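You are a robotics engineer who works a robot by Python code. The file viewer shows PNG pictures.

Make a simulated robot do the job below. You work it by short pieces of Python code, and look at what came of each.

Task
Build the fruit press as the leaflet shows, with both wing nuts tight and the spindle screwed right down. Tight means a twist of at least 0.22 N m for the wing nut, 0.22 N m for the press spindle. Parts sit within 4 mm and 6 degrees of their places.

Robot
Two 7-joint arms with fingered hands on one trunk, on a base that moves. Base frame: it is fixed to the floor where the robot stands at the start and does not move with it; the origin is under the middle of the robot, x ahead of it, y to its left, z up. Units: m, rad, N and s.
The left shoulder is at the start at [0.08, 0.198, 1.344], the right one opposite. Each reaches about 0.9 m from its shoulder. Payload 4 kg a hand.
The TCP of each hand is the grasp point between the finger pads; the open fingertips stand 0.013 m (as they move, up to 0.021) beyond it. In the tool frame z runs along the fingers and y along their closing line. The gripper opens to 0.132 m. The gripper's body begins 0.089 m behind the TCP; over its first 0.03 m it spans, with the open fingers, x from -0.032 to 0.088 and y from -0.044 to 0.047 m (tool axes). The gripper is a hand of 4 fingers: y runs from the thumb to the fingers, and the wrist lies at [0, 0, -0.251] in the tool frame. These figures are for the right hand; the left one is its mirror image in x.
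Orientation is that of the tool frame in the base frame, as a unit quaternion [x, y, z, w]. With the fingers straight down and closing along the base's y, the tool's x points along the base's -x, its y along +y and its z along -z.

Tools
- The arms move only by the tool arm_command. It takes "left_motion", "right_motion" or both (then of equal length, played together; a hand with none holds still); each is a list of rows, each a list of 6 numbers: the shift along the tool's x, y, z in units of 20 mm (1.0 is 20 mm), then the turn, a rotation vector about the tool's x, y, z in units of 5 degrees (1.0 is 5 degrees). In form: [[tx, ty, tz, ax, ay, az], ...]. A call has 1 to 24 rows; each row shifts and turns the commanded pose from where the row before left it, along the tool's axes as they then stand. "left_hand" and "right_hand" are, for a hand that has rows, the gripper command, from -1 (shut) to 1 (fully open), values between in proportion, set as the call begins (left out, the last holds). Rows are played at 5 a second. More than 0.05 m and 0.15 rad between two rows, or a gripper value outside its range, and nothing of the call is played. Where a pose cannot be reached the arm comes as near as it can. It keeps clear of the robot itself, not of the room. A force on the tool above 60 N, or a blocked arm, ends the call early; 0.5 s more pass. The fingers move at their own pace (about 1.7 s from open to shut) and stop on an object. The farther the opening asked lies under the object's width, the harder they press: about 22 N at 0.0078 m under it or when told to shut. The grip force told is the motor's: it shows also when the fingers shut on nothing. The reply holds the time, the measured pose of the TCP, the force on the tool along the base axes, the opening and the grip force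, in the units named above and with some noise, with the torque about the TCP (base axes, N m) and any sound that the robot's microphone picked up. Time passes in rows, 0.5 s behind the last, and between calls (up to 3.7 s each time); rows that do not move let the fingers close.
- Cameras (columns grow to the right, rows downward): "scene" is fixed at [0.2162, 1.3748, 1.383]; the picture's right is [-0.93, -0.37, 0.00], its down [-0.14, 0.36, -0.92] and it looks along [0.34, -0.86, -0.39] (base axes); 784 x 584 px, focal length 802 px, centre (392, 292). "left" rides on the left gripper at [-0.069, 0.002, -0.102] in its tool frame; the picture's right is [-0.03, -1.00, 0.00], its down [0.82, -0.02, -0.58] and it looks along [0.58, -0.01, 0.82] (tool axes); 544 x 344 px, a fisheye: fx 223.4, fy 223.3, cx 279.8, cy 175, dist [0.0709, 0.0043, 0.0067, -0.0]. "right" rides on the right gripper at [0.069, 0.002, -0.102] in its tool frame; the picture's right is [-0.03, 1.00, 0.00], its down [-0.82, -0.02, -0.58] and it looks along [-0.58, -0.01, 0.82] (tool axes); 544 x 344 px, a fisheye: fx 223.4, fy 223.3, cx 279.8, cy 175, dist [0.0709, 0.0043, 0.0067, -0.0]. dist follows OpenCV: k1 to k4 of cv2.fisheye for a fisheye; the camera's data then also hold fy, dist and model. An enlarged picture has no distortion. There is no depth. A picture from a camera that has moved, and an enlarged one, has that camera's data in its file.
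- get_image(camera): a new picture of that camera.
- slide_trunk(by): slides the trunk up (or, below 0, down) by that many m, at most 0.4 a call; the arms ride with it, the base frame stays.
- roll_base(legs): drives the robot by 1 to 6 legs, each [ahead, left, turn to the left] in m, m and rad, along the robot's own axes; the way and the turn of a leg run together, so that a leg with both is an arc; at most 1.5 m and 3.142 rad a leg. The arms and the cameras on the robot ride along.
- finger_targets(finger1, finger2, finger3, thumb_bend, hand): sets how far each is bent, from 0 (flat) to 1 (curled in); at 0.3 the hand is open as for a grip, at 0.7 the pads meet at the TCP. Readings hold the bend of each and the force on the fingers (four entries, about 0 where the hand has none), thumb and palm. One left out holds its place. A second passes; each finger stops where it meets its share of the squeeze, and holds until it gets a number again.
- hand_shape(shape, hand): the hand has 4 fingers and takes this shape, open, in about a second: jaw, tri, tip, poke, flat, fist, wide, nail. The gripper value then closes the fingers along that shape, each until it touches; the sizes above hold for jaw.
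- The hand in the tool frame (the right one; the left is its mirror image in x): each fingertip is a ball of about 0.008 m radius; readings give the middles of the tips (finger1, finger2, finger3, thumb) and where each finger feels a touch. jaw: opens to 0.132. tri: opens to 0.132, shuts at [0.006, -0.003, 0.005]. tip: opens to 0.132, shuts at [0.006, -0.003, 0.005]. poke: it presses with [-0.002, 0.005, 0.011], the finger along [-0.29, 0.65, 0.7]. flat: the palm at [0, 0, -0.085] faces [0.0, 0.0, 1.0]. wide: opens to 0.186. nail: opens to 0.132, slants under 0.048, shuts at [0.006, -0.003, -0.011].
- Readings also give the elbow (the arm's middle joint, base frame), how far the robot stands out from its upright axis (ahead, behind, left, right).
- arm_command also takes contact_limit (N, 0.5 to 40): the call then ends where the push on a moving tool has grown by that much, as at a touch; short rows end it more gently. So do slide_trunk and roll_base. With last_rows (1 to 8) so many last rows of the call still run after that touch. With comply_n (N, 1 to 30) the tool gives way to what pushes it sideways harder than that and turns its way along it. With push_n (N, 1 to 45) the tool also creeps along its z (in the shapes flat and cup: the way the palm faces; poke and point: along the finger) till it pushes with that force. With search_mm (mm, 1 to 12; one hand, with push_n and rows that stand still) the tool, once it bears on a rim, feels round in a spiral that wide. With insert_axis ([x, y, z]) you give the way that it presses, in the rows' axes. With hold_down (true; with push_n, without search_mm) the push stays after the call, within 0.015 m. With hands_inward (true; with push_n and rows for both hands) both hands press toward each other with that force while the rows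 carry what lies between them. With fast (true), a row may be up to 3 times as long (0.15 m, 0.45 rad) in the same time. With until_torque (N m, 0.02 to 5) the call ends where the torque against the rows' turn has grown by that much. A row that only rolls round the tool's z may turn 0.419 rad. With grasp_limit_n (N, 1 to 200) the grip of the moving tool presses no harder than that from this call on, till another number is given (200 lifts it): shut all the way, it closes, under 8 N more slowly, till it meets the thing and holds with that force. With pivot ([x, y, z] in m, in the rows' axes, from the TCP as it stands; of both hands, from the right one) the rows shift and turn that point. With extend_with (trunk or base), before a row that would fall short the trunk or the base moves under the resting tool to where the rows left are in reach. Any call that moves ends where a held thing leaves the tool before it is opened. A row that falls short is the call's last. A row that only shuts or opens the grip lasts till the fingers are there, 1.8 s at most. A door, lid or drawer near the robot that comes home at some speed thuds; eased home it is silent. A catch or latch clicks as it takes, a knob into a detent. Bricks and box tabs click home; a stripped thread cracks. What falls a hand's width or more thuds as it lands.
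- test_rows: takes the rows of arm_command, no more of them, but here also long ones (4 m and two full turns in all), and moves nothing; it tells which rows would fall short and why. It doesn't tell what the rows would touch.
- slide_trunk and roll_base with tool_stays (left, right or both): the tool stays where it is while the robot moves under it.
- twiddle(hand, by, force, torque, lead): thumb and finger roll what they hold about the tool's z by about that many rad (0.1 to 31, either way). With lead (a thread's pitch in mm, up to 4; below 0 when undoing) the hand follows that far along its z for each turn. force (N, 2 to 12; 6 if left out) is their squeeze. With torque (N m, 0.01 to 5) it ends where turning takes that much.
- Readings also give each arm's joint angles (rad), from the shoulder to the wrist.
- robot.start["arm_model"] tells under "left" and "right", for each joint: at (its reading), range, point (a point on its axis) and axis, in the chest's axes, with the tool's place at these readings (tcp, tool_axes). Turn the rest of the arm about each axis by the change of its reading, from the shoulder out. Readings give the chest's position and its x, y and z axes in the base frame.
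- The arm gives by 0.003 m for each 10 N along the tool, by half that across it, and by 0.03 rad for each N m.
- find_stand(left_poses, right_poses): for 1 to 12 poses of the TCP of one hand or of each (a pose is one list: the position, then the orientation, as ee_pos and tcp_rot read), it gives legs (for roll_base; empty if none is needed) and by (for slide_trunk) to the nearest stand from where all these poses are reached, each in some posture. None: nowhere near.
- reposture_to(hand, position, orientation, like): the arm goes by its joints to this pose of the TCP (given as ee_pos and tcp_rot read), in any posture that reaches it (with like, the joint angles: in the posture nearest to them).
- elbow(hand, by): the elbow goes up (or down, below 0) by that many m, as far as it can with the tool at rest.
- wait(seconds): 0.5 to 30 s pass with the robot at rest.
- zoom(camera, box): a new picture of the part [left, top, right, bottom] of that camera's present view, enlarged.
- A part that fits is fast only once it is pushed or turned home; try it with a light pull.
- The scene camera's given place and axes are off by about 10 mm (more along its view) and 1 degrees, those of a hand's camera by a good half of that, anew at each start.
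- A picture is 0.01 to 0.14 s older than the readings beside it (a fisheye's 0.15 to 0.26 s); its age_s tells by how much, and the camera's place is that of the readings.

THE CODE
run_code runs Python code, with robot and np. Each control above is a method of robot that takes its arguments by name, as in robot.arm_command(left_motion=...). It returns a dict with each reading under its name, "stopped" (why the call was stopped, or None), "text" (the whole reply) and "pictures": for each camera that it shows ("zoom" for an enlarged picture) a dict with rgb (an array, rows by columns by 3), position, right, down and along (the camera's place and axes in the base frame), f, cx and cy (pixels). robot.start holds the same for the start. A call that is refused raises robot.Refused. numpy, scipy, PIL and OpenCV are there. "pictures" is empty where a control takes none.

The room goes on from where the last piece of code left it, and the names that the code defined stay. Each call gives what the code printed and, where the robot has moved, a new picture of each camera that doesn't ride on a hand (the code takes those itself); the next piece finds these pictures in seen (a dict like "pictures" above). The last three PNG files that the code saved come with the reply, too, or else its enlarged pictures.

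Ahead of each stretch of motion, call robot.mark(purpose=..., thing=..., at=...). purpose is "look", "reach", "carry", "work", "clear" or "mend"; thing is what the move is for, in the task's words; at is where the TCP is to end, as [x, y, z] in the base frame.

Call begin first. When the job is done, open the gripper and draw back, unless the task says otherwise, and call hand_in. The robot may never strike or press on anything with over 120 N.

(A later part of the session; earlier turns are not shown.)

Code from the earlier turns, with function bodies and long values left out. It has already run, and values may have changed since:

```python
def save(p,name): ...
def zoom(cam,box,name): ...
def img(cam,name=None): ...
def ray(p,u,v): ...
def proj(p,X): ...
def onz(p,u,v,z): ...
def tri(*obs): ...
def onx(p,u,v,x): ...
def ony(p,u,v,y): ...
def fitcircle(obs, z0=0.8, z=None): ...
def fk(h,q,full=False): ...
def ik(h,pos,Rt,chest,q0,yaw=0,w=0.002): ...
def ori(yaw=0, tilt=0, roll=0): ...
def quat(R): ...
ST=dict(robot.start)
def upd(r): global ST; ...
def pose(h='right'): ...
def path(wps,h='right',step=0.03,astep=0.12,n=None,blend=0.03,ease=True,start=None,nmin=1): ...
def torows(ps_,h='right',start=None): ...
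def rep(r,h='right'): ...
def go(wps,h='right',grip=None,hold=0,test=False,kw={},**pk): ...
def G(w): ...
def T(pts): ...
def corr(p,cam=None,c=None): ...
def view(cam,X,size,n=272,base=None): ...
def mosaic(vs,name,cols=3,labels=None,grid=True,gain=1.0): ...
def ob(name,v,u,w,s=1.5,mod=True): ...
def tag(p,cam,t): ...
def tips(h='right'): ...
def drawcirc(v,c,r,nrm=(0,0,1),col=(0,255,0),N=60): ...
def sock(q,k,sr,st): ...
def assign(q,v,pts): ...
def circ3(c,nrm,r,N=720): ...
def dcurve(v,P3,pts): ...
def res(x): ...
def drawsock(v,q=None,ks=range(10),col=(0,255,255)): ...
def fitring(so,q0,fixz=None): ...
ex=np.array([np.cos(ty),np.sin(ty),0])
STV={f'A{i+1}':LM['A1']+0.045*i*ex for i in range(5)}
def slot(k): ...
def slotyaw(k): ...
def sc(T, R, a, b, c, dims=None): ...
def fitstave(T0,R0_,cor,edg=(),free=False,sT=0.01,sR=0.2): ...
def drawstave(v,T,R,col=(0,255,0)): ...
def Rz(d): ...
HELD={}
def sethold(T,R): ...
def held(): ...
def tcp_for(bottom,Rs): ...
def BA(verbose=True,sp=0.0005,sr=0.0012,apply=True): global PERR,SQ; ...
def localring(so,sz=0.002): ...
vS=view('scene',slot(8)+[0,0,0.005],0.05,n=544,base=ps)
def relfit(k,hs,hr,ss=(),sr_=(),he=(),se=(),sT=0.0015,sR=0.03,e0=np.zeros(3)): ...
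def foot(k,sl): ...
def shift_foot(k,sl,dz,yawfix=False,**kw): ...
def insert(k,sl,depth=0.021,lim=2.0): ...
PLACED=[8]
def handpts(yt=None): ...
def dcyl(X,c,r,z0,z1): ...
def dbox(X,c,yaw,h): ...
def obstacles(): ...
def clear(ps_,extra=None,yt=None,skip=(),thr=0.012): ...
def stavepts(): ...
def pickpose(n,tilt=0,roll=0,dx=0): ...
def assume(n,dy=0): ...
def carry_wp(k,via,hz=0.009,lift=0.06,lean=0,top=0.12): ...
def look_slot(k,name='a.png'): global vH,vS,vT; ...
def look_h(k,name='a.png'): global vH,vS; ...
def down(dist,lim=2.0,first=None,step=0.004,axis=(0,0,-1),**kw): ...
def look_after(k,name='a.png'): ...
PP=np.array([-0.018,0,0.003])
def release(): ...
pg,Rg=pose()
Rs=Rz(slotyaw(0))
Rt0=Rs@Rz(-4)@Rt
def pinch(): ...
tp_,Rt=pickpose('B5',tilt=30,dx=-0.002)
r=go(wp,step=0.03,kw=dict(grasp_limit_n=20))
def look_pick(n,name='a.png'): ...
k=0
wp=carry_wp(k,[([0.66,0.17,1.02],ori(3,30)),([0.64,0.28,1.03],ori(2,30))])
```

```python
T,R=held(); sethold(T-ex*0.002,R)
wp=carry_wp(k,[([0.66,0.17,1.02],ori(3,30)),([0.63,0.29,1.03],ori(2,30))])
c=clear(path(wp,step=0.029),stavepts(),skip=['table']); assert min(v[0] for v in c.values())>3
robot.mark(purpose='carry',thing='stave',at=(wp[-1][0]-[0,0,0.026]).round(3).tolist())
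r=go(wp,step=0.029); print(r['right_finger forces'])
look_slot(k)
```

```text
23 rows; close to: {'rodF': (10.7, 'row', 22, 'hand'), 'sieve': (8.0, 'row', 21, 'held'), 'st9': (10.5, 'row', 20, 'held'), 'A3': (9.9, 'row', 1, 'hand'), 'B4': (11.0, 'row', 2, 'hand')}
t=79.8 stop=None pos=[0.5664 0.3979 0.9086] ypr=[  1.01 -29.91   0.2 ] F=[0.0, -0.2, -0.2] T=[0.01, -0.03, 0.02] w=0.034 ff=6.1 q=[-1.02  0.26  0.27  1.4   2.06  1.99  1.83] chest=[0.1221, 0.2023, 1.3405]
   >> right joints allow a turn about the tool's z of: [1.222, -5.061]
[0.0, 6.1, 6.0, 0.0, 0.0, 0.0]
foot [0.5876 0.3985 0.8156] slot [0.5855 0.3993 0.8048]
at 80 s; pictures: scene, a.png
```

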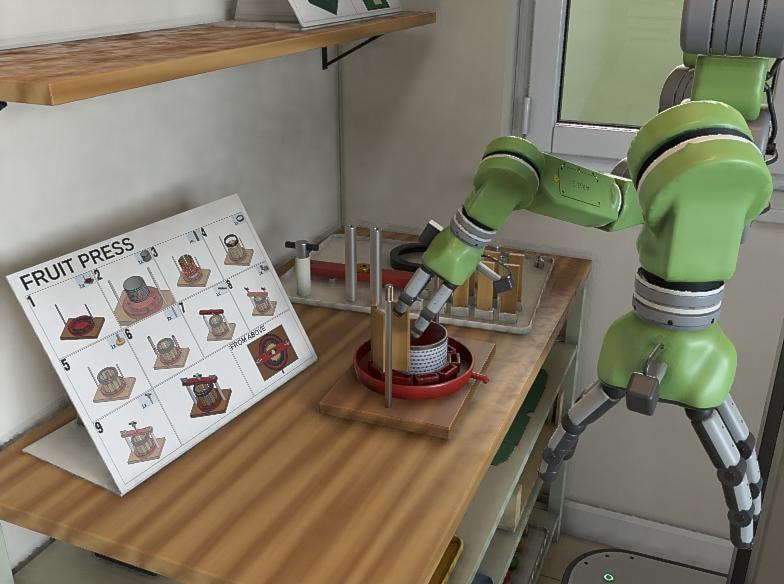

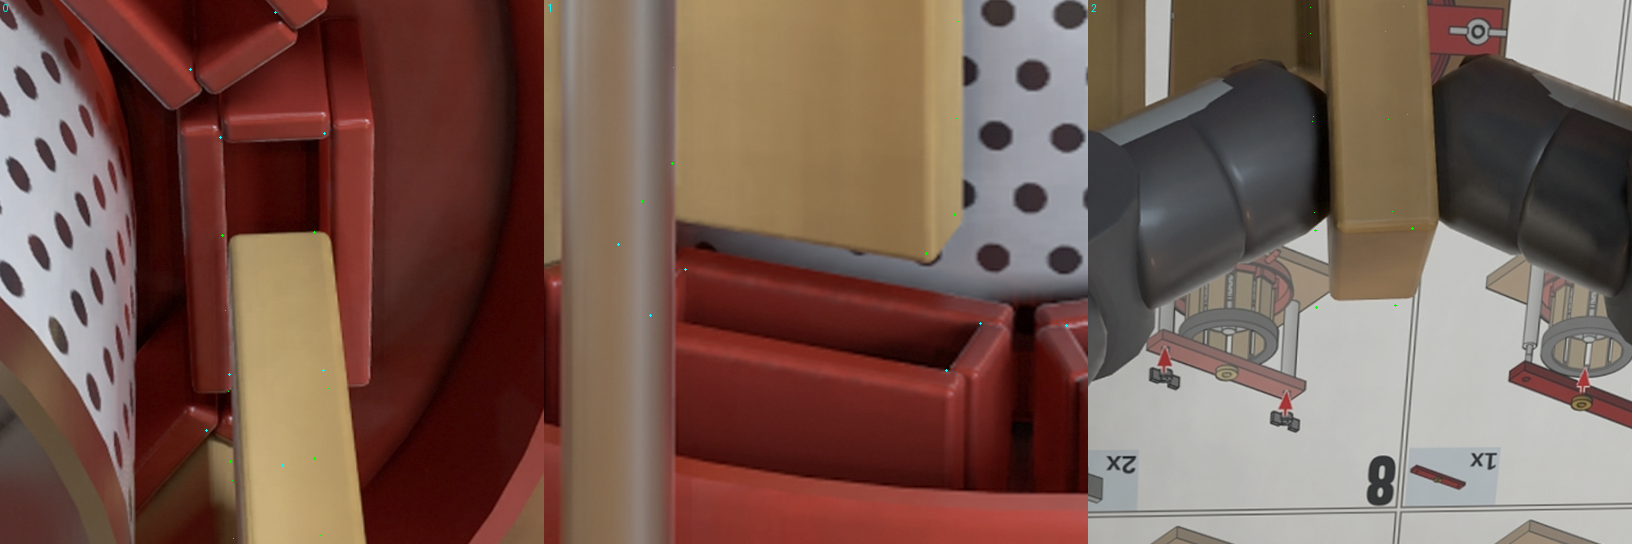

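```python
STH=0.0086
sl=relfit(0,[(vH,(-1,-1,1),(229,236)),(vH,(-1,1,1),(330,232)),(vT,(-1,-1,0),(1330,222)),(vT,(-1,1,0),(1438,220)),(vT,(1,-1,0),(1331,300)),(vT,(1,1,0),(1414,298))],
 [(vH,0,-1,1,225,141),(vH,0,1,1,331,138),(vH,1,-1,-1,195,76),(vH,1,1,-1,280,15)],
 [(vS,(-1,1,1),(931,263)),(vS,(-1,-1,1),(963,222))],[(vS,0,1,1,947,370),(vS,0,-1,1,980,323),(vS,0,-1,-1,686,270)],sT=0.003)
r=go([shift_foot(0,sl,0.002)],step=0.005); d=foot(0,sl); look_h(0)
```

```text
e [-0.0009 -0.0005  0.0004] foot-slot (along,across,up) mm [ 1.61 -0.36 10.54] ypr rel [-0.07 -0.13 -0.16] res [ 0.4 -0.7 -0.5 -0.6  0.6  0.1 -0.6 -0.2 -0.3  0.4  0.3  0.2  0.2  0.4 -0.7  0.1  0.2 -0.5  0.2  1.  -0.4 -0.2 -0.7 -0.5  0.3  0.1  0.4  0.3  0.2
  0.1]
t=81.0 stop=None pos=[0.5645 0.3975 0.899 ] ypr=[  1.01 -29.91   0.2 ] F=[0.3, -1.1, -0.3] T=[-0.03, -0.01, 0.05] w=0.034 ff=6.1 q=[-1.02  0.25  0.26  1.4   2.07  1.96  1.85] chest=[0.122, 0.2024, 1.3405]
   >> right joints allow a turn about the tool's z of: [1.047, -5.061]
foot-slot mm [-0.3  -0.72  0.94] ypr [-0.07 -0.13 -0.16]
at 81 s; pictures: scene, a.png
```

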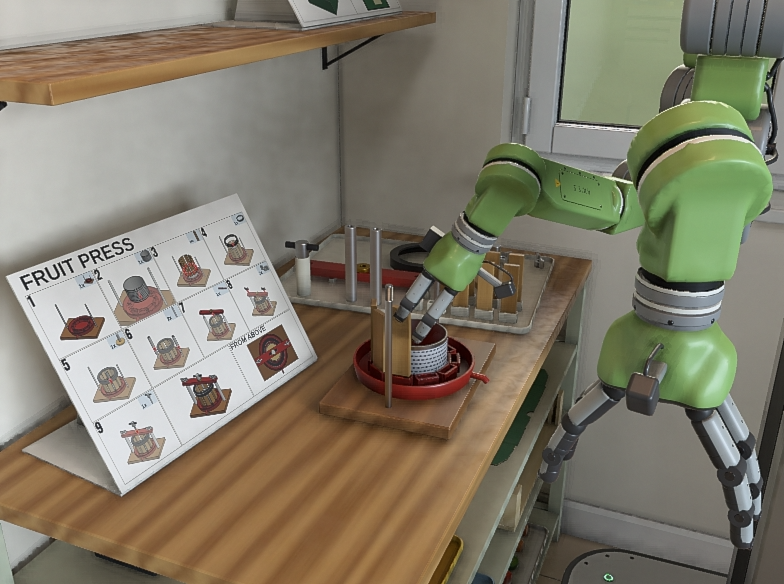

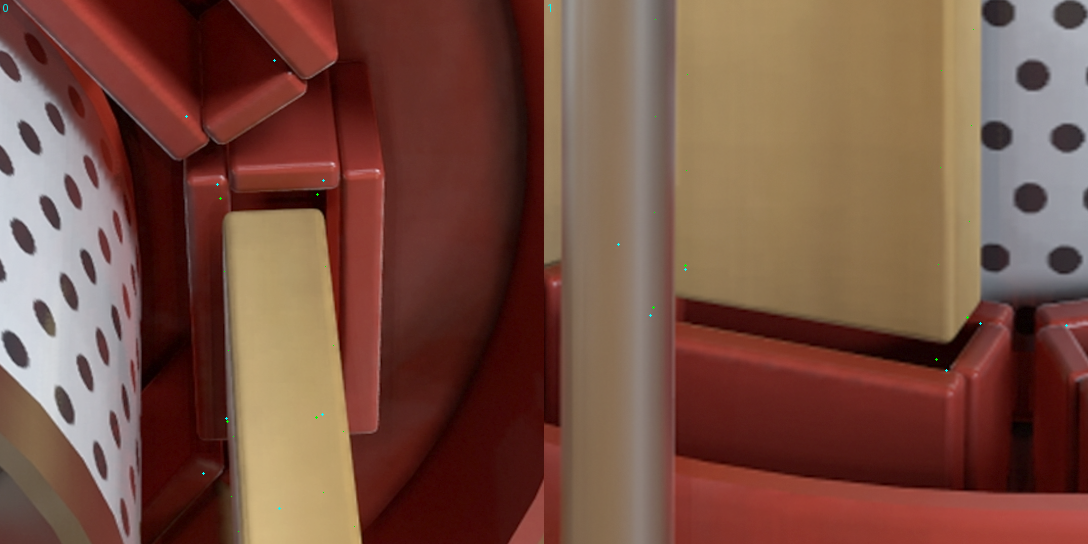

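```python
p_,R_=pose()
print('from ST',p_+R_@[0.069,0.002,-0.102])
print('vH',vH['raw']['position'])
for i in range(3):
    q_=img('right'); print(q_['position'],q_['along'],q_['right'],q_['age_s'])
z_=robot.zoom(camera='right',box=[250,60,330,140])['pictures']['zoom']; print(z_['position'],z_['along'])
print(R_.T@(q_['position']-p_), R_.T@q_['along'])
look_h(0)
```

```text
from ST [0.4538 0.3972 0.953 ]
vH [0.4557 0.3978 0.9539]
[0.4557 0.3978 0.9539] [ 0.908   0.0058 -0.4191] [0.0017 0.9998 0.0175] 0.179
[0.4557 0.3978 0.9539] [ 0.908   0.0058 -0.4191] [0.0017 0.9998 0.0175] 0.179
[0.4557 0.3978 0.9539] [ 0.908   0.0058 -0.4191] [0.0017 0.9998 0.0175] 0.179
[0.4557 0.3978 0.9539] [ 0.908   0.0058 -0.4191]
[ 0.0669  0.0026 -0.1018] [-0.5781 -0.0132  0.816 ]
at 81 s; pictures: a.png
```

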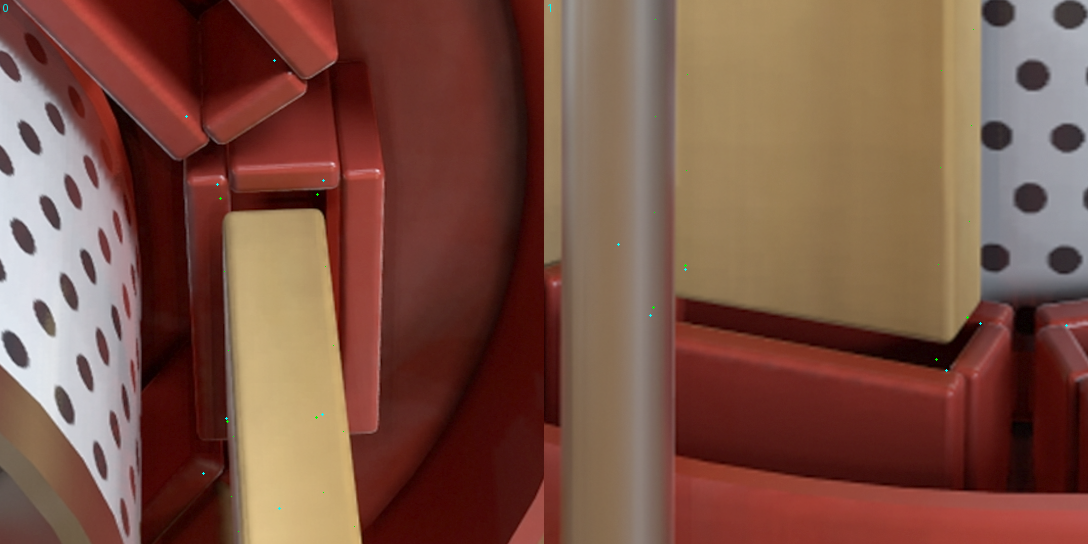

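```python
r=upd(robot.wait(seconds=0.5)); rep(r)
p_,R_=pose(); q_=img('right')
print(q_['position'],R_.T@(q_['position']-p_), R_.T@q_['along'],R_.T@q_['right'])
d=foot(0,sl); look_h(0)
```

```text
t=81.5 stop=None pos=[0.5645 0.3976 0.8991] ypr=[  1.11 -30.02   0.3 ] F=[0.3, -0.4, -0.1] T=[-0.04, -0.02, 0.0] w=0.034 ff=5.8 q=[-1.02  0.25  0.26  1.4   2.07  1.96  1.85] chest=[0.122, 0.2024, 1.3405]
[0.4558 0.3978 0.954 ] [ 0.0666  0.0028 -0.1019] [-0.5765 -0.0158  0.8171] [-0.0268  0.9996  0.0003]
foot-slot mm [-0.12 -0.43  1.08] ypr [ 0.07 -0.24 -0.08]
at 82 s; pictures: scene, a.png
```

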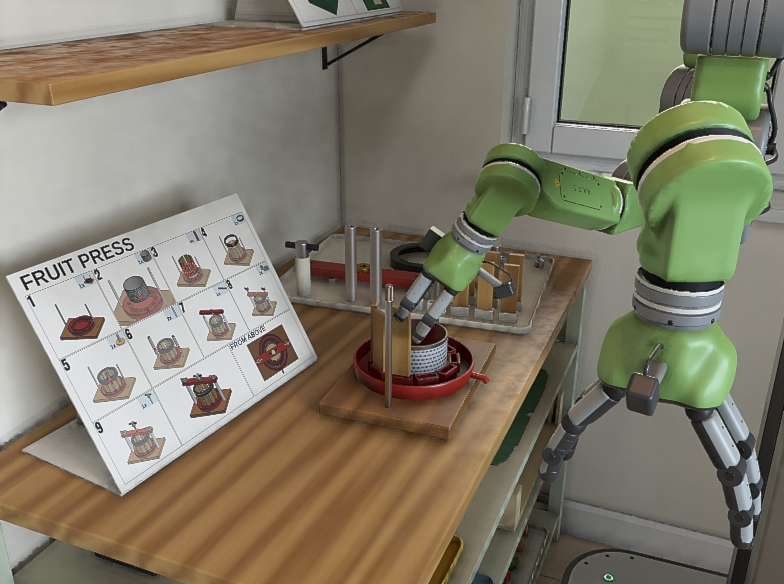

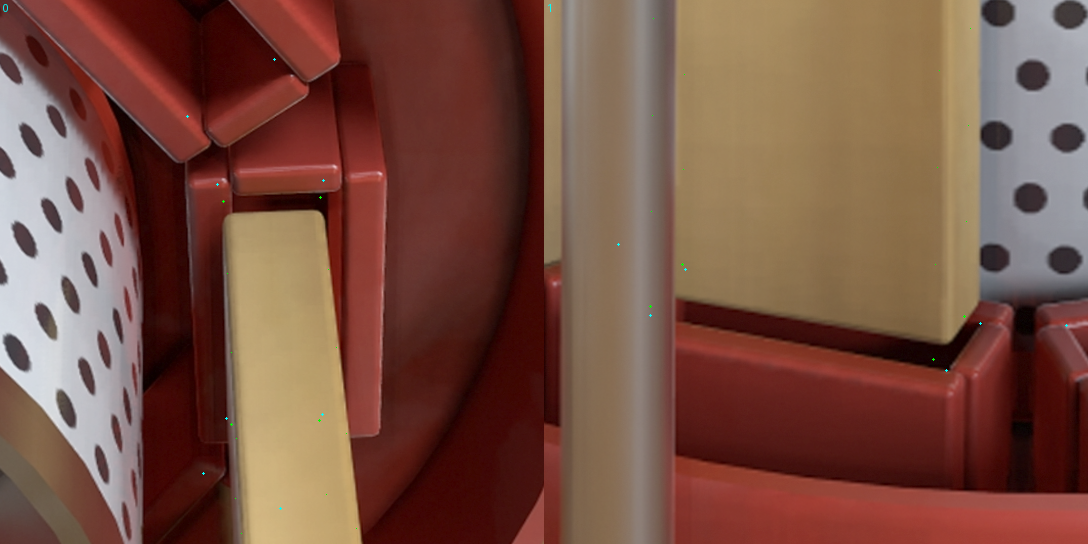

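```python
def feed(k,along,across,dist=0.021,lim=1.5):
    return down(dist,lim=lim,first=Rz(slotyaw(k))@[along/1000,across/1000,0])
r=feed(0,0,1.3); look_after(0)
```

```text
t=83.7 stop=stopped in row 7 (right hand): the force on the tool changed by as much as was asked; the commanded pose now lies on the row's line, as far along as the tool got pos=[0.566  0.3996 0.8801] ypr=[  1.11 -30.02   0.3 ] F=[-0.6, -0.3, 0.0] T=[0.01, -0.02, -0.02] w=0.034 ff=7.2 q=[-1.02  0.26  0.22  1.37  2.1   1.89  1.91] chest=[0.1222, 0.2025, 1.3404]
   >> right joints allow a turn about the tool's z of: [1.047, -5.061] | stopped in row 7 (right hand): the force on the tool changed by as much as was asked; the commanded pose now lies on the row's line, as far along as the tool got
went [ 0.0015  0.002  -0.019 ] [0.0, 6.9, 6.9, 0.1, 0.1, 0.0]
at 84 s; pictures: scene, a.png
```

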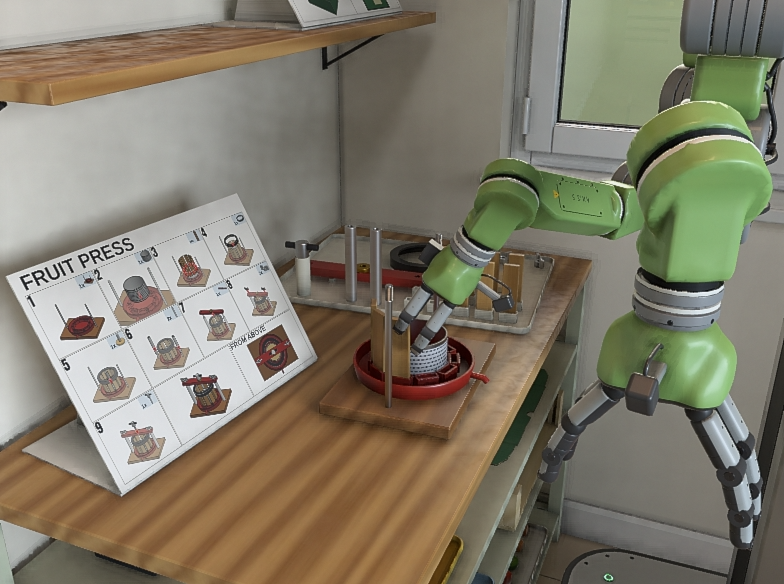

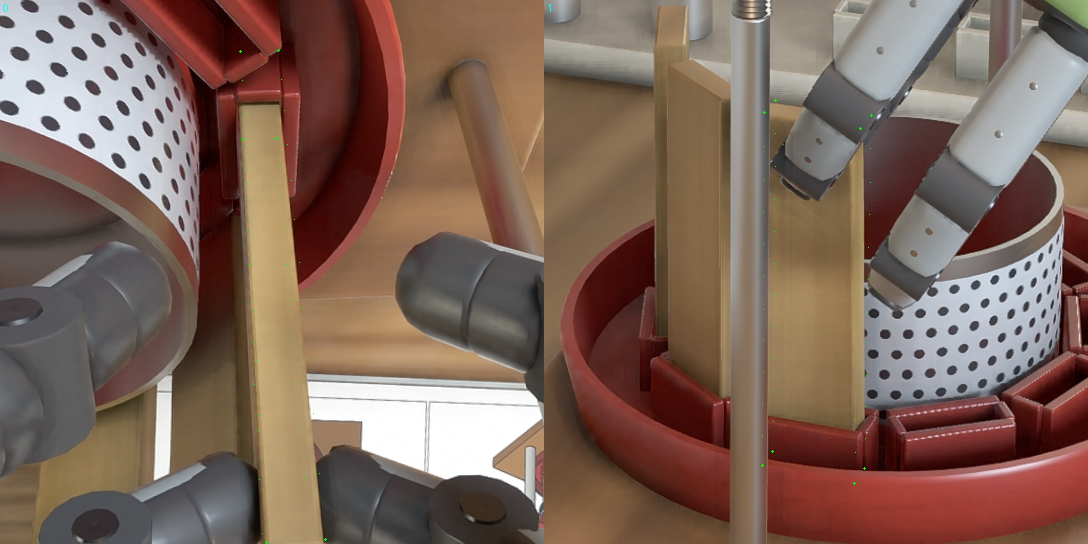

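```python
def fetch(n,via,tilt=0,dx=0,up=(0,0,0.05),step=0.03):
    tp_,Rt=pickpose(n,tilt=tilt,dx=dx); pg,Rg=pose()
    wp=[(pg+up,None)]+via+[(tp_+[0,0,0.06],Rt),(tp_,Rt)]
    c=clear(path(wp,step=step,astep=0.135),yt=[0.024,0.02,0.02,0.024]); assert min(v[0] for v in c.values())>2,c
    t=robot.test_rows(right_motion=torows(path(wp,step=step,astep=0.135)))['text']; assert 'every row' in t,t
    robot.mark(purpose='reach',thing='stave',at=tp_.round(3).tolist())
    r=go(wp,step=step,astep=0.135); pinch(); assert min(ST['right_finger forces'][1:3])>2
    assume(n)
def bring(k,via,hz=0.006,step=0.029):
    wp=carry_wp(k,via,hz=hz)
    c=clear(path(wp,step=step,astep=0.135),stavepts(),skip=['table']); assert min(v[0] for v in c.values())>3,c
    t=robot.test_rows(right_motion=torows(path(wp,step=step,astep=0.135)))['text']; assert 'every row' in t,t
    robot.mark(purpose='carry',thing='stave',at=(wp[-1][0]-[0,0,0.023]).round(3).tolist())
    r=go(wp,step=step,astep=0.135); print(r['right_finger forces'])
    look_slot(k)
release(); PLACED.append(0)
fetch('A3',[([0.53,0.33,1.005],ori(2,15)),([0.53,0.17,1.0],ori(4,3))],up=(-0.015,0,0.05))
bring(1,[([0.525,0.17,1.015],ori(12)),([0.52,0.28,1.025],ori(28))])
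```

```text
[0.6, 0.63, 0.63, 0.6] [0.0, 0.0, 0.1, 0.0, 0.0, 0.0]
19 rows; close to: {'rodF': (5.0, 'row', 1, 'hand'), 'st0': (7.3, 'row', 1, 'hand'), 'A2': (12.0, 'row', 18, 'hand'), 'A3': (8.0, 'row', 18, 'hand'), 'B2': (3.6, 'row', 19, 'hand'), 'B3': (6.9, 'row', 19, 'hand')}
t=89.1 stop=None pos=[0.5731 0.0694 0.8674] ypr=[ 3.78 -0.11 -0.23] F=[-0.5, 0.1, -0.8] T=[0.0, 0.01, -0.02] w=0.034 ff=0.0 q=[-0.17 -0.26  0.82  1.34  2.2   2.44  0.74] chest=[0.1233, 0.2015, 1.3396]
   >> right joints allow a turn about the tool's z of: [2.443, -4.014]
[[-0.0182  0.0101  0.0025]
 [-0.0172 -0.0102  0.0029]] [0.0, 6.1, 6.1, 0.1, 0.0, 0.0]
lean mm 0.1701446747419056
20 rows; close to: {'sieve': (8.0, 'row', 18, 'held'), 'st0': (10.5, 'row', 17, 'held'), 'A2': (11.1, 'row', 1, 'hand'), 'B2': (6.2, 'row', 1, 'hand')}
t=94.3 stop=None pos=[0.5322 0.3737 0.915 ] ypr=[37.2   0.22  0.07] F=[-0.2, 0.5, -0.6] T=[0.02, -0.01, 0.02] w=0.034 ff=6.2 q=[-0.84  0.18  0.82  0.84  2.28  2.34  0.9 ] chest=[0.1217, 0.2018, 1.343]
   >> right joints allow a turn about the tool's z of: [2.269, -4.014]
[0.0, 6.2, 6.1, 0.0, 0.0, 0.0]
foot [0.5473 0.3855 0.8116] slot [0.5493 0.3866 0.8048]
at 94 s; pictures: scene, a.png
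```

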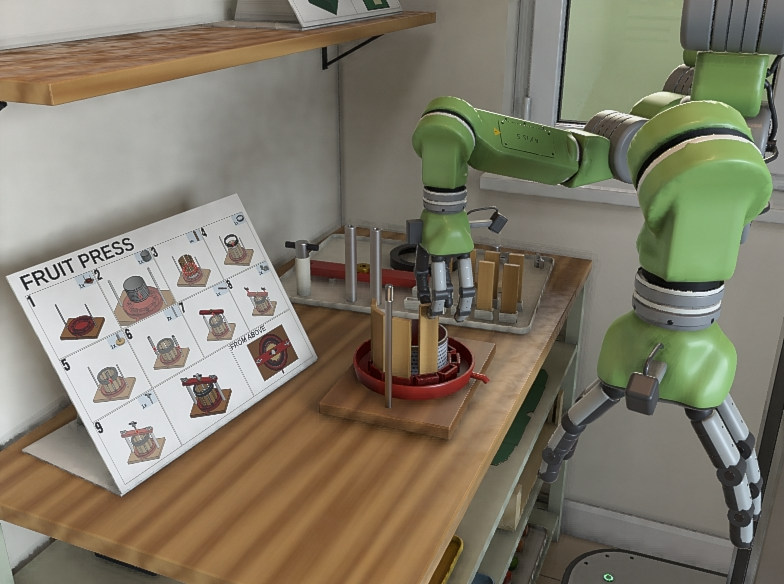

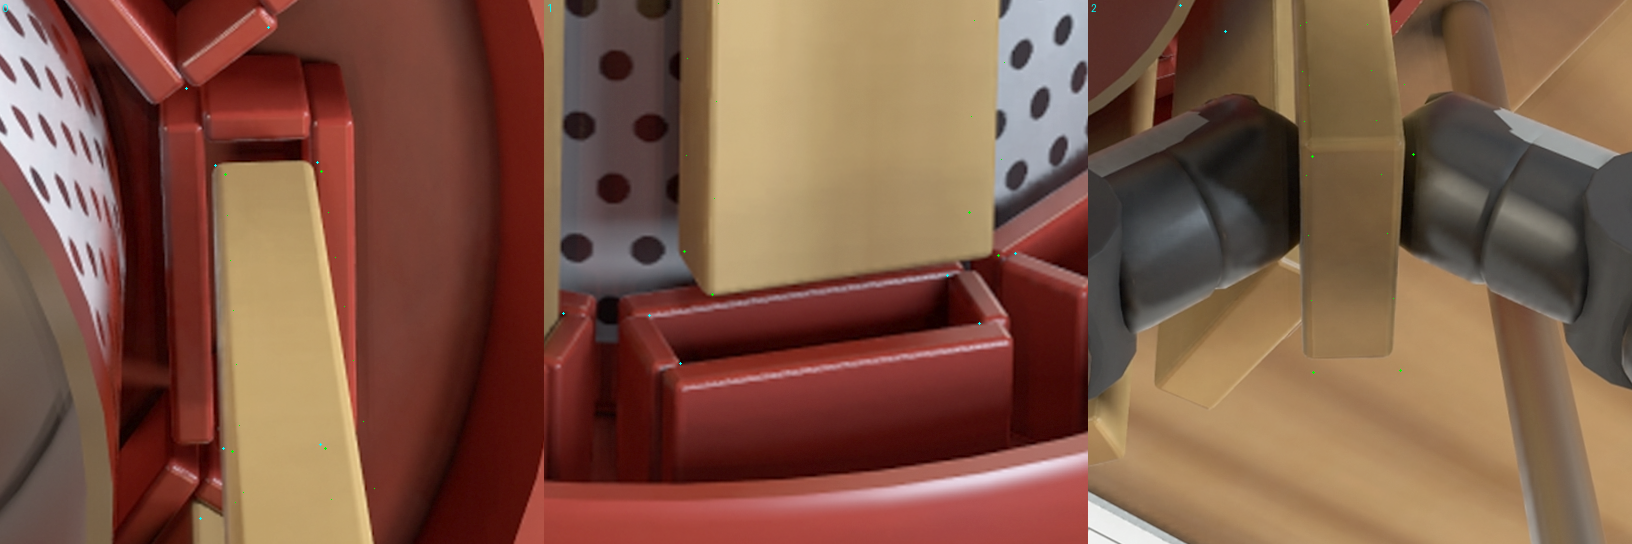

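```python
def fitfeed(k,hb,tp4,hr,ss=(),sr_=(),se=(),go_=True):
    hs=[(vH,(-1,-1,1),hb[0]),(vH,(-1,1,1),hb[1])]+[(vT,c,uv) for c,uv in zip([(-1,-1,0),(-1,1,0),(1,-1,0),(1,1,0)],tp4) if uv]
    sl=relfit(k,hs,[(vH,)+tuple(x) for x in hr],[(vS,c,uv) for c,uv in ss],[(vS,)+tuple(x) for x in sr_],se=[(vS,c,uv) for c,uv in se],sT=0.003)
    T,R=held(); d=sl-sc(T,R,0,0,1); h=-d[2]
    assert np.hypot(d[0],d[1])<0.005 and 0.001<h<0.012
    if go_:
        p0=pose()[0]; r=down(0.0215,lim=1.5,first=[d[0],d[1],-(h-0.002)]); dep=(p0-pose()[0])[2]-h; print('depth mm',dep*1000); look_after(k); return dep
dep=fitfeed(1,[(213,164),(314,160)],[(1300,149),(1403,147),(1305,359),(1393,357)],[(1,-1,1,205,141),(1,1,1,309,139),(2,-1,-1,177,66)],
 [((1,1,1),(709,295)),((-1,1,1),(995,255)),((1,-1,1),(679,251))],[(1,1,-1,680,363),(1,1,1,980,323),(1,-1,-1,650,315),(1,-1,1,948,275)])
```

```text
e [0.0008 0.0016 0.0015] foot-slot (along,across,up) mm [-1.48  0.51  7.03] ypr rel [0.47 0.69 0.29] res [ 0.8 -0.7 -0.5 -0.6  0.3 -0.6 -0.4 -0.6  0.3  0.9 -0.2  0.8  0.3  0.7 -0.4  0.4 -0.1 -0.  -0.5  0.1 -0.6 -0.5 -0.3  0.3  0.4  0.   0.2 -0.   0.3
  0.   0.2  0.1]
t=96.5 stop=stopped in row 7 (right hand): the force on the tool changed by as much as was asked; the commanded pose now lies on the row's line, as far along as the tool got pos=[0.5359 0.3746 0.8902] ypr=[37.2  0.   0. ] F=[-0.6, 0.1, -0.3] T=[0.04, -0.02, 0.0] w=0.034 ff=7.0 q=[-0.83  0.21  0.74  0.84  2.34  2.25  0.95] chest=[0.1217, 0.2021, 1.343]
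   >> right joints allow a turn about the tool's z of: [2.094, -4.189] | stopped in row 7 (right hand): the force on the tool changed by as much as was asked; the commanded pose now lies on the row's line, as far along as the tool got
went [ 0.0037  0.0009 -0.0248] [0.1, 7.2, 7.1, 0.1, 0.1, 0.0]
depth mm 17.765995042634543
at 97 s; pictures: scene, a.png
```

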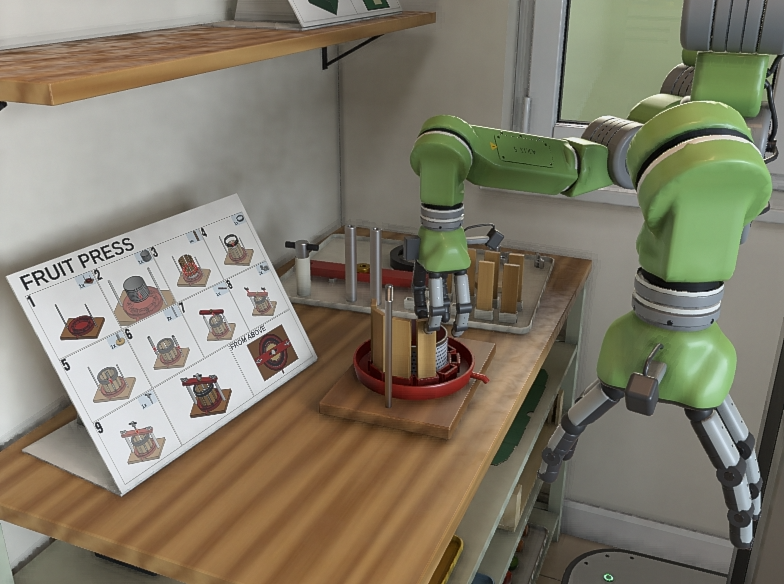

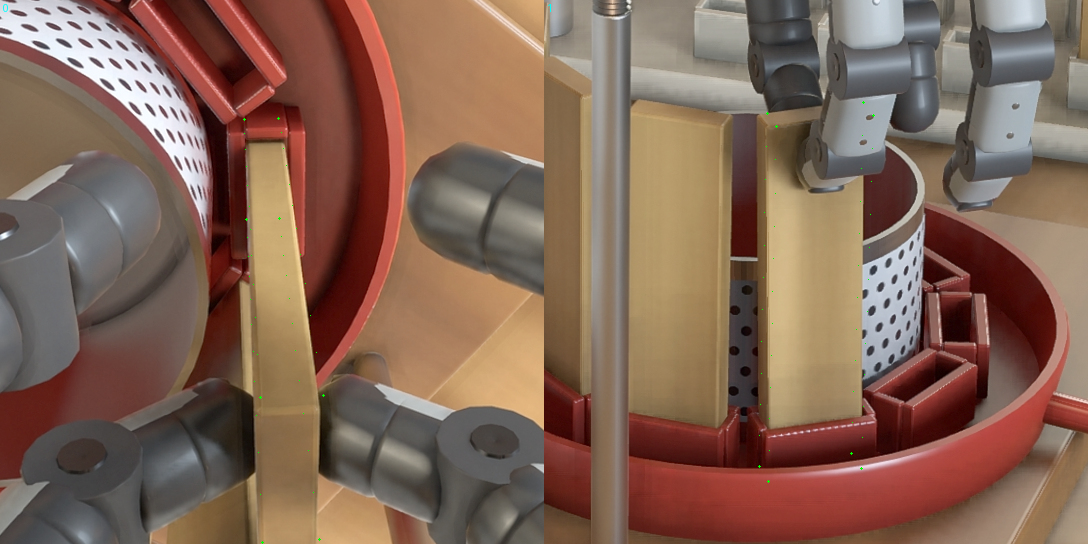

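```python
tp_,Rt=pickpose('B2',tilt=30)
print(robot.test_rows(right_motion=torows([([0.55,0.2,1.0],ori(10,10)),(tp_+[0,0,0.06],Rt),(tp_,Rt),(tp_+[0,0,0.06],Rt),([0.52,0.15,1.02],Rt)]))['text'])
release(); PLACED.append(1)
fetch('A2',[([0.515,0.29,1.0],ori(25)),([0.515,0.16,0.995],ori(8))])
bring(2,[([0.51,0.16,1.015],ori(22)),([0.505,0.26,1.025],ori(52))])
```

```text
every row is in reach
right fingertips at the last pose, as now bent (base frame): [[0.504, 0.174, 1.008], [0.535, 0.162, 1.028], [0.536, 0.142, 1.028], [0.507, 0.126, 1.008]]
[0.6, 0.63, 0.63, 0.6] [0.0, 0.1, 0.0, 0.1, 0.0, 0.0]
17 rows; close to: {'st1': (6.4, 'row', 1, 'hand'), 'A1': (12.0, 'row', 16, 'hand'), 'A2': (8.0, 'row', 16, 'hand'), 'B1': (3.6, 'row', 17, 'hand'), 'B2': (6.9, 'row', 17, 'hand')}
t=101.6 stop=None pos=[0.5283 0.0683 0.8687] ypr=[4.36 0.   0.  ] F=[-1.1, -0.3, -0.4] T=[-0.03, 0.05, -0.05] w=0.034 ff=0.0 q=[-0.19 -0.49  0.96  1.4   2.23  2.4   0.78] chest=[0.1216, 0.2009, 1.3442]
   >> right joints allow a turn about the tool's z of: [2.443, -4.014]
[[-0.0175  0.0098  0.003 ]
 [-0.0179 -0.0102  0.0023]] [0.0, 6.1, 6.0, 0.0, 0.1, 0.0]
lean mm 0.8501136700392301
19 rows; close to: {'sieve': (8.0, 'row', 17, 'held'), 'st1': (10.5, 'row', 16, 'held'), 'A1': (10.6, 'row', 1, 'hand'), 'B1': (6.2, 'row', 1, 'hand')}
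t=106.7 stop=None pos=[0.5232 0.3357 0.9132] ypr=[73.58  0.    0.57] F=[-0.5, 0.4, -0.8] T=[0.0, 0.02, 0.01] w=0.034 ff=6.2 q=[-0.79 -0.03  1.08  0.78  2.31  2.3   0.24] chest=[0.1216, 0.202, 1.3457]
   >> right joints allow a turn about the tool's z of: [2.967, -3.491]
[0.0, 6.1, 6.2, 0.0, 0.0, 0.0]
foot [0.5287 0.3541 0.8105] slot [0.5275 0.3551 0.8048]
at 107 s; pictures: scene, a.png
```

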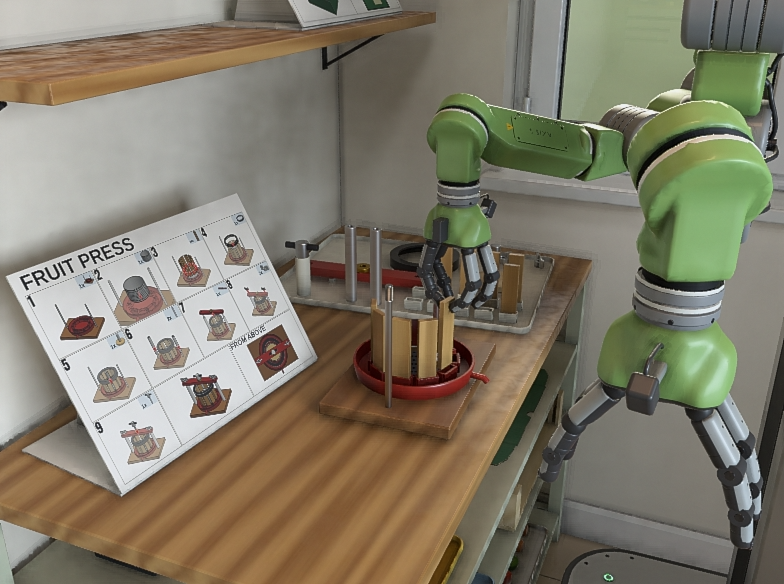

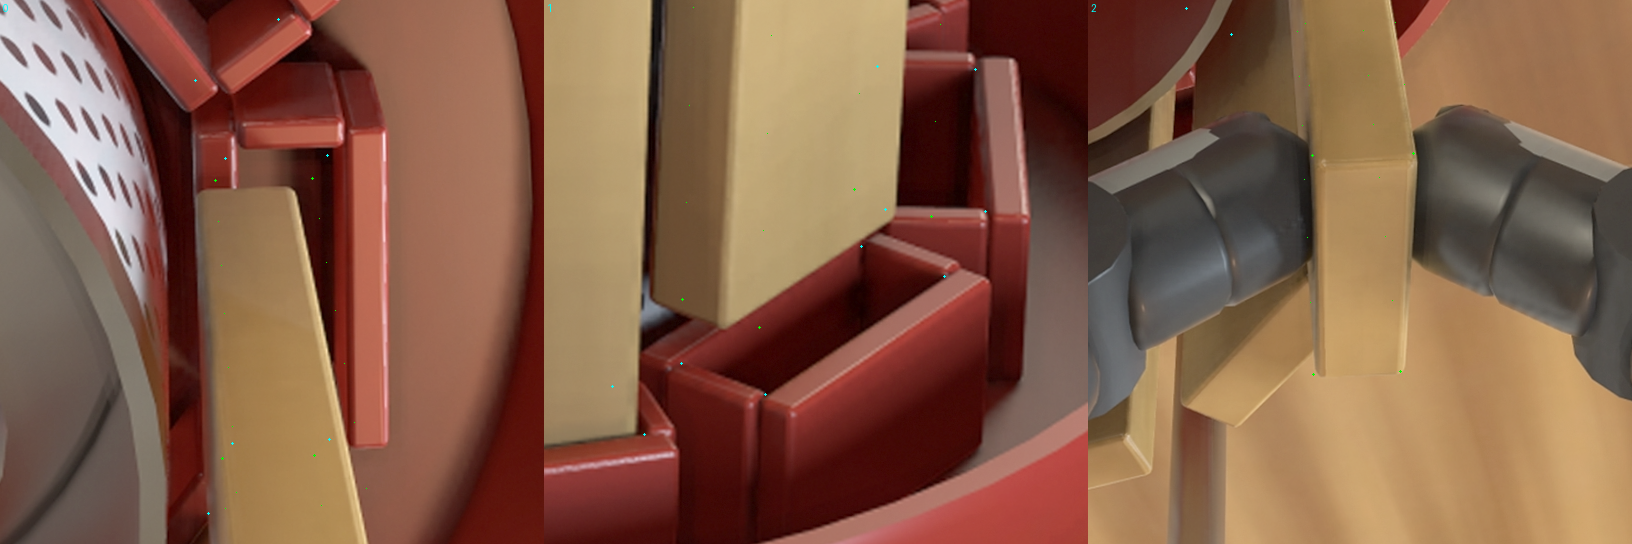

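```python
def fitfeed(k,hb,tp4,hr,ss=(),sr_=(),se=(),go_=True):
    hs=[(vH,(-1,-1,1),hb[0]),(vH,(-1,1,1),hb[1])]+[(vT,c,uv) for c,uv in zip([(-1,-1,0),(-1,1,0),(1,-1,0),(1,1,0)],tp4) if uv]
    sl=relfit(k,hs,[(vH,)+tuple(x) for x in hr],[(vS,c,uv) for c,uv in ss],[(vS,)+tuple(x) for x in sr_],se=[(vS,c,uv) for c,uv in se],sT=0.003)
    T,R=held(); d=sl-sc(T,R,0,0,1); h=-d[2]
    assert np.hypot(d[0],d[1])<0.006 and 0.001<h<0.012
    if go_:
        p0,Rn=pose(); zs=[min(h,max(0.003,0.6*h)),min(h,0.0015),-0.001,-0.005,-0.009,-0.013,-0.017,-0.0205]
        ps_=[(p0+[d[0],d[1],z-h],Rn) for z in zs]
        r=upd(robot.arm_command(right_motion=torows(ps_),contact_limit=1.5)); rep(r)
        dep=(p0-pose()[0])[2]-h; print('depth mm',dep*1000); look_after(k); return dep
dep=fitfeed(2,[(197,190),(295,186)],[(1312,163),(1417,162),(1316,377),(1404,374)],[(2,-1,1,238,148),(2,1,1,343,146),(3,-1,-1,211,74),(3,1,-1,297,12)],
 [((1,1,1),(725,328)),((-1,1,1),(896,214)),((1,-1,1),(652,298))],[(2,1,-1,765,394),(2,1,1,944,276),(2,-1,-1,682,363),(2,-1,1,862,246)])
```

```text
e [0.0016 0.0002 0.0003] foot-slot (along,across,up) mm [ 0.9  -4.23  5.56] ypr rel [ 0.34  0.15 -0.82] res [ 0.5 -0.2 -0.1 -0.2  0.7  0.1 -0.8 -0.7  0.4  0.5 -0.3  0.2  0.6  0.7 -0.2  0.4  0.  -0.5 -0.8 -0.3  0.2 -0.2  0.   0.2 -0.7 -0.   0.2 -0.   0.2
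  0.1  0.  -0.  -0.1  0.1]
t=109.0 stop=stopped in row 8 (right hand): the force on the tool changed by as much as was asked; the commanded pose now lies on the row's line, as far along as the tool got pos=[0.5202 0.3382 0.892 ] ypr=[73.58 -0.02  0.41] F=[-0.2, 0.5, 0.1] T=[-0.02, -0.02, 0.04] w=0.034 ff=7.6 q=[-0.8  -0.03  1.01  0.8   2.35  2.23  0.3 ] chest=[0.1218, 0.2023, 1.3457]
   >> right joints allow a turn about the tool's z of: [2.967, -3.491] | stopped in row 8 (right hand): the force on the tool changed by as much as was asked; the commanded pose now lies on the row's line, as far along as the tool got
depth mm 15.642851953480141
at 109 s; pictures: scene, a.png
```

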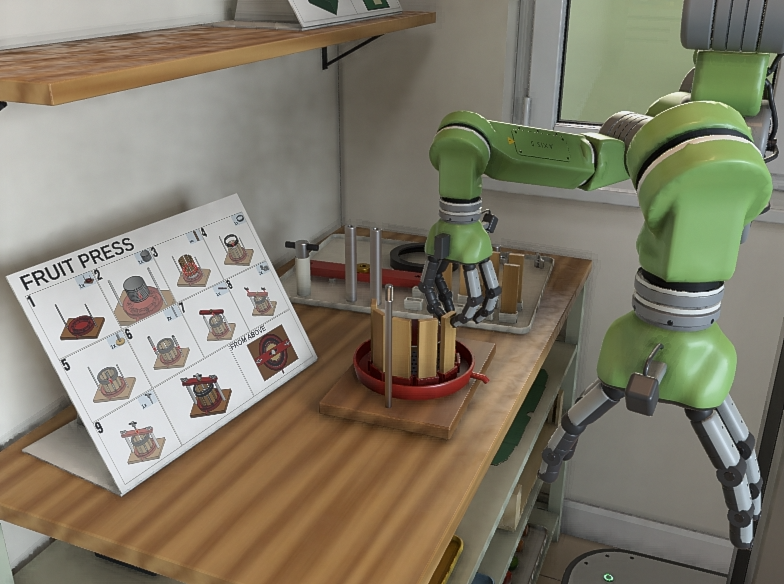

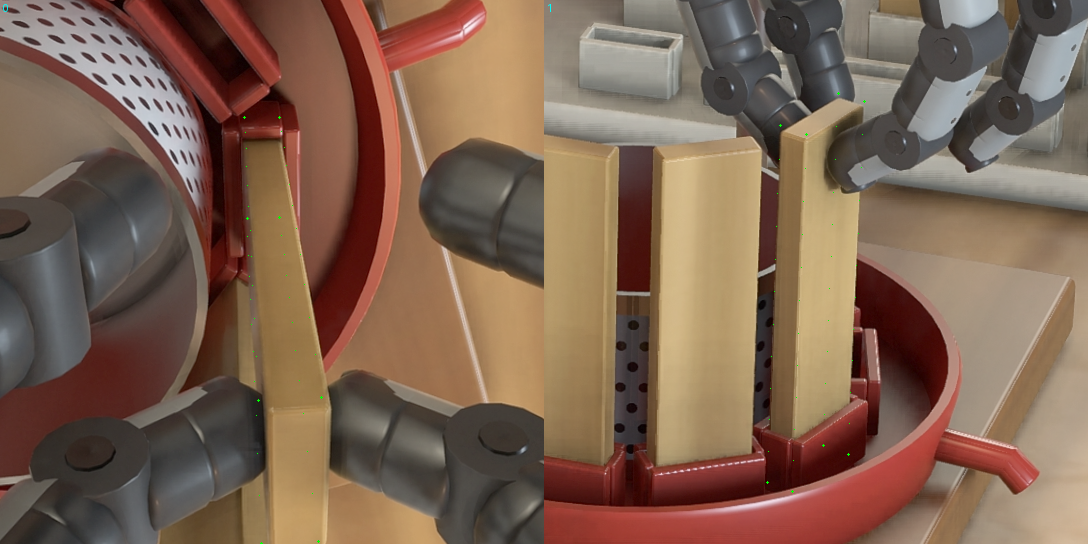

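```python
def look_slot(k,name='a.png'):
    global vH,vS,vT
    ph=img('right'); ps=img('scene'); T,R=held(); b=sc(T,R,0,0,1)
    vH=view('right',(b+slot(k))/2+R@[-0.004,0,0],0.05,n=544,base=ph); vT=view('right',T,0.05,n=544,base=ph)
    vS=view('scene',T+[0,0,-0.012] if k in(4,5,6,7) else slot(k)+[0,0,0.005],0.06,n=544,base=ps)
    mosaic([drawsock(drawstave(x,T,R),ks=[k,(k+1)%10,(k-1)%10]) for x in (vH,vS,vT)],name,cols=3,gain=1.3,grid=False)
    print('foot',b,'slot',slot(k))
release(); PLACED.append(2)
fetch('B4',[([0.53,0.29,1.0],ori(58)),([0.575,0.15,1.0],ori(22))])
bring(7,[([0.66,0.14,1.01],ori(22)),([0.672,0.23,1.025],ori(50))])
```

```text
[0.6, 0.63, 0.63, 0.6] [0.0, 0.0, 0.0, 0.0, 0.0, 0.0]
18 rows; close to: {'st2': (5.4, 'row', 1, 'hand'), 'B3': (12.0, 'row', 17, 'hand'), 'B4': (8.0, 'row', 17, 'hand')}
t=114.3 stop=None pos=[0.6225 0.0165 0.8645] ypr=[ 3.9  -0.11 -0.  ] F=[-0.6, 0.2, -0.1] T=[-0.02, 0.01, 0.0] w=0.034 ff=0.1 q=[-0.02 -0.18  0.97  1.    2.34  2.23  0.74] chest=[0.1221, 0.2004, 1.3444]
   >> right joints allow a turn about the tool's z of: [2.443, -3.84]
[[-0.0183  0.0094  0.003 ]
 [-0.0176 -0.0103  0.0033]] [0.0, 6.1, 6.2, 0.1, 0.1, 0.0]
lean mm -2.0355412372344137
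20 rows; close to: {'sieve': (8.0, 'row', 18, 'held'), 'st8': (10.5, 'row', 17, 'held'), 'B3': (10.9, 'row', 1, 'hand')}
t=119.5 stop=None pos=[0.6409 0.3015 0.9112] ypr=[73.17 -0.23 -1.03] F=[0.0, -0.5, -0.6] T=[0.03, 0.02, 0.0] w=0.034 ff=6.2 q=[-0.6   0.32  0.82  0.6   2.4   2.13  0.16] chest=[0.1227, 0.2022, 1.3486]
   >> right joints allow a turn about the tool's z of: [2.967, -3.316]
[0.0, 6.1, 6.1, 0.0, 0.0, 0.0]
foot [0.6465 0.3199 0.8112] slot [0.6464 0.3196 0.8048]
at 120 s; pictures: scene, a.png
```

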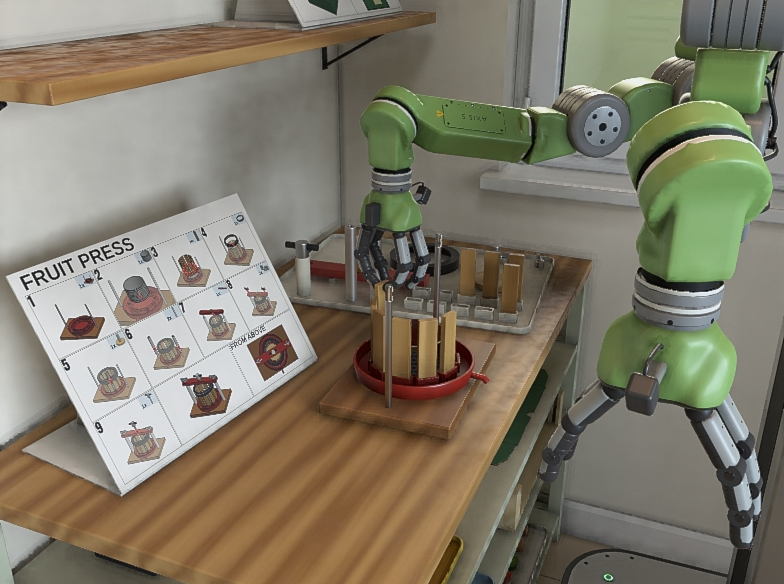

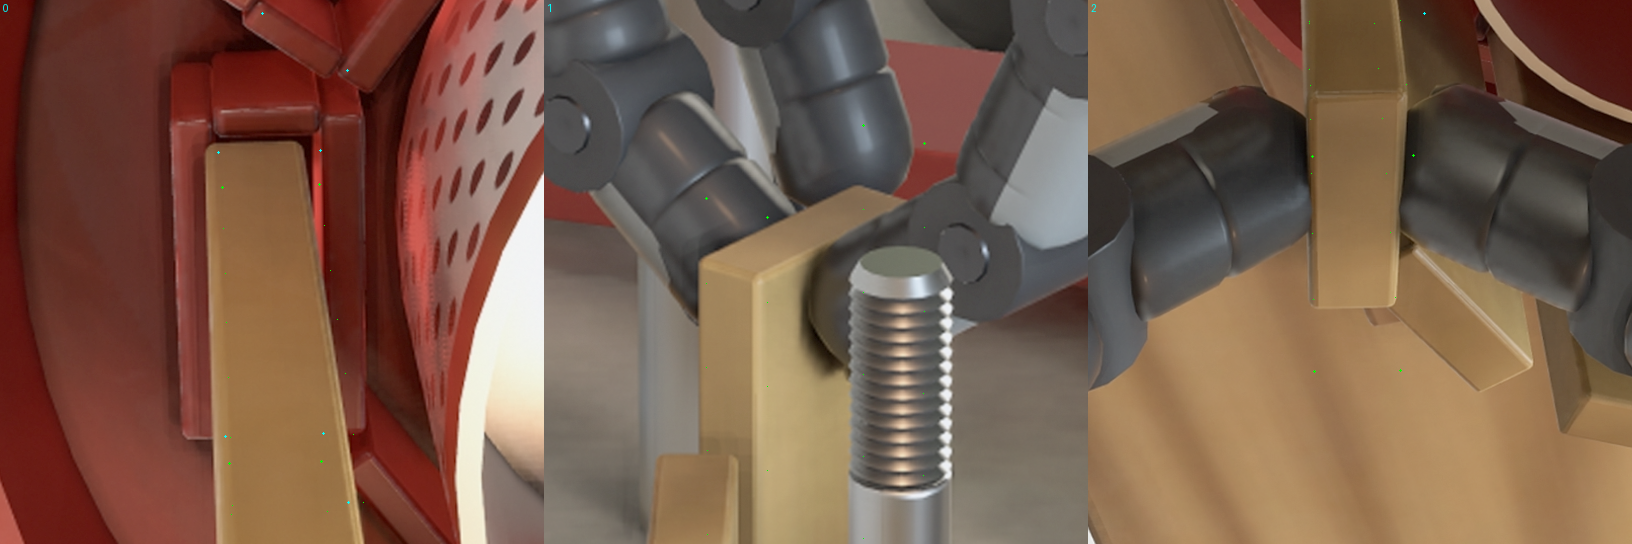

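```python
k=7
sl=relfit(7,[(vH,(-1,-1,1),(205,145)),(vH,(-1,1,1),(303,141)),(vT,(-1,-1,0),(1309,93)),(vT,(-1,1,0),(1408,91)),(vT,(1,-1,0),(1311,309)),(vT,(1,1,0),(1396,307))],
 [(vH,7,1,-1,213,138),(vH,7,-1,-1,320,135),(vH,6,-1,1,345,60),(vH,6,1,1,259,3)],
 [(vS,(1,-1,0),(698,263)),(vS,(1,1,0),(755,283)),(vS,(-1,-1,0),(858,185))],sT=0.01)
print(HELD['T'])
r=upd(robot.wait(seconds=1.0)); print(r['right_mean force'],r['right_finger forces'],r['right_touch'])
look_slot(7)
```

```text
e [0.0002 0.0011 0.0003] foot-slot (along,across,up) mm [ 0.14 -1.25 -1.16] ypr rel [-0.25  0.19 -0.42] res [ 0.7 -0.3 -0.7  0.2  0.3  0.2 -0.3  0.5 -0.  -0.2 -0.5 -0.   0.9  0.5 -0.5  0.6 -0.1 -0.8  0.2 -0.7  0.1 -0.2  1.1 -0.3 -0.4  0.7]
[-0.0183 -0.0006 -0.002 ]
[0.29, 0.13, -0.07] [0.1, 6.2, 6.0, 0.0, 0.1, 0.0] [None, [-0.0177, 0.0051, 0.0033], [-0.0181, -0.0041, 0.0029], None]
foot [0.6472 0.3183 0.8037] slot [0.6464 0.3196 0.8048]
at 121 s; pictures: scene, a.png
```

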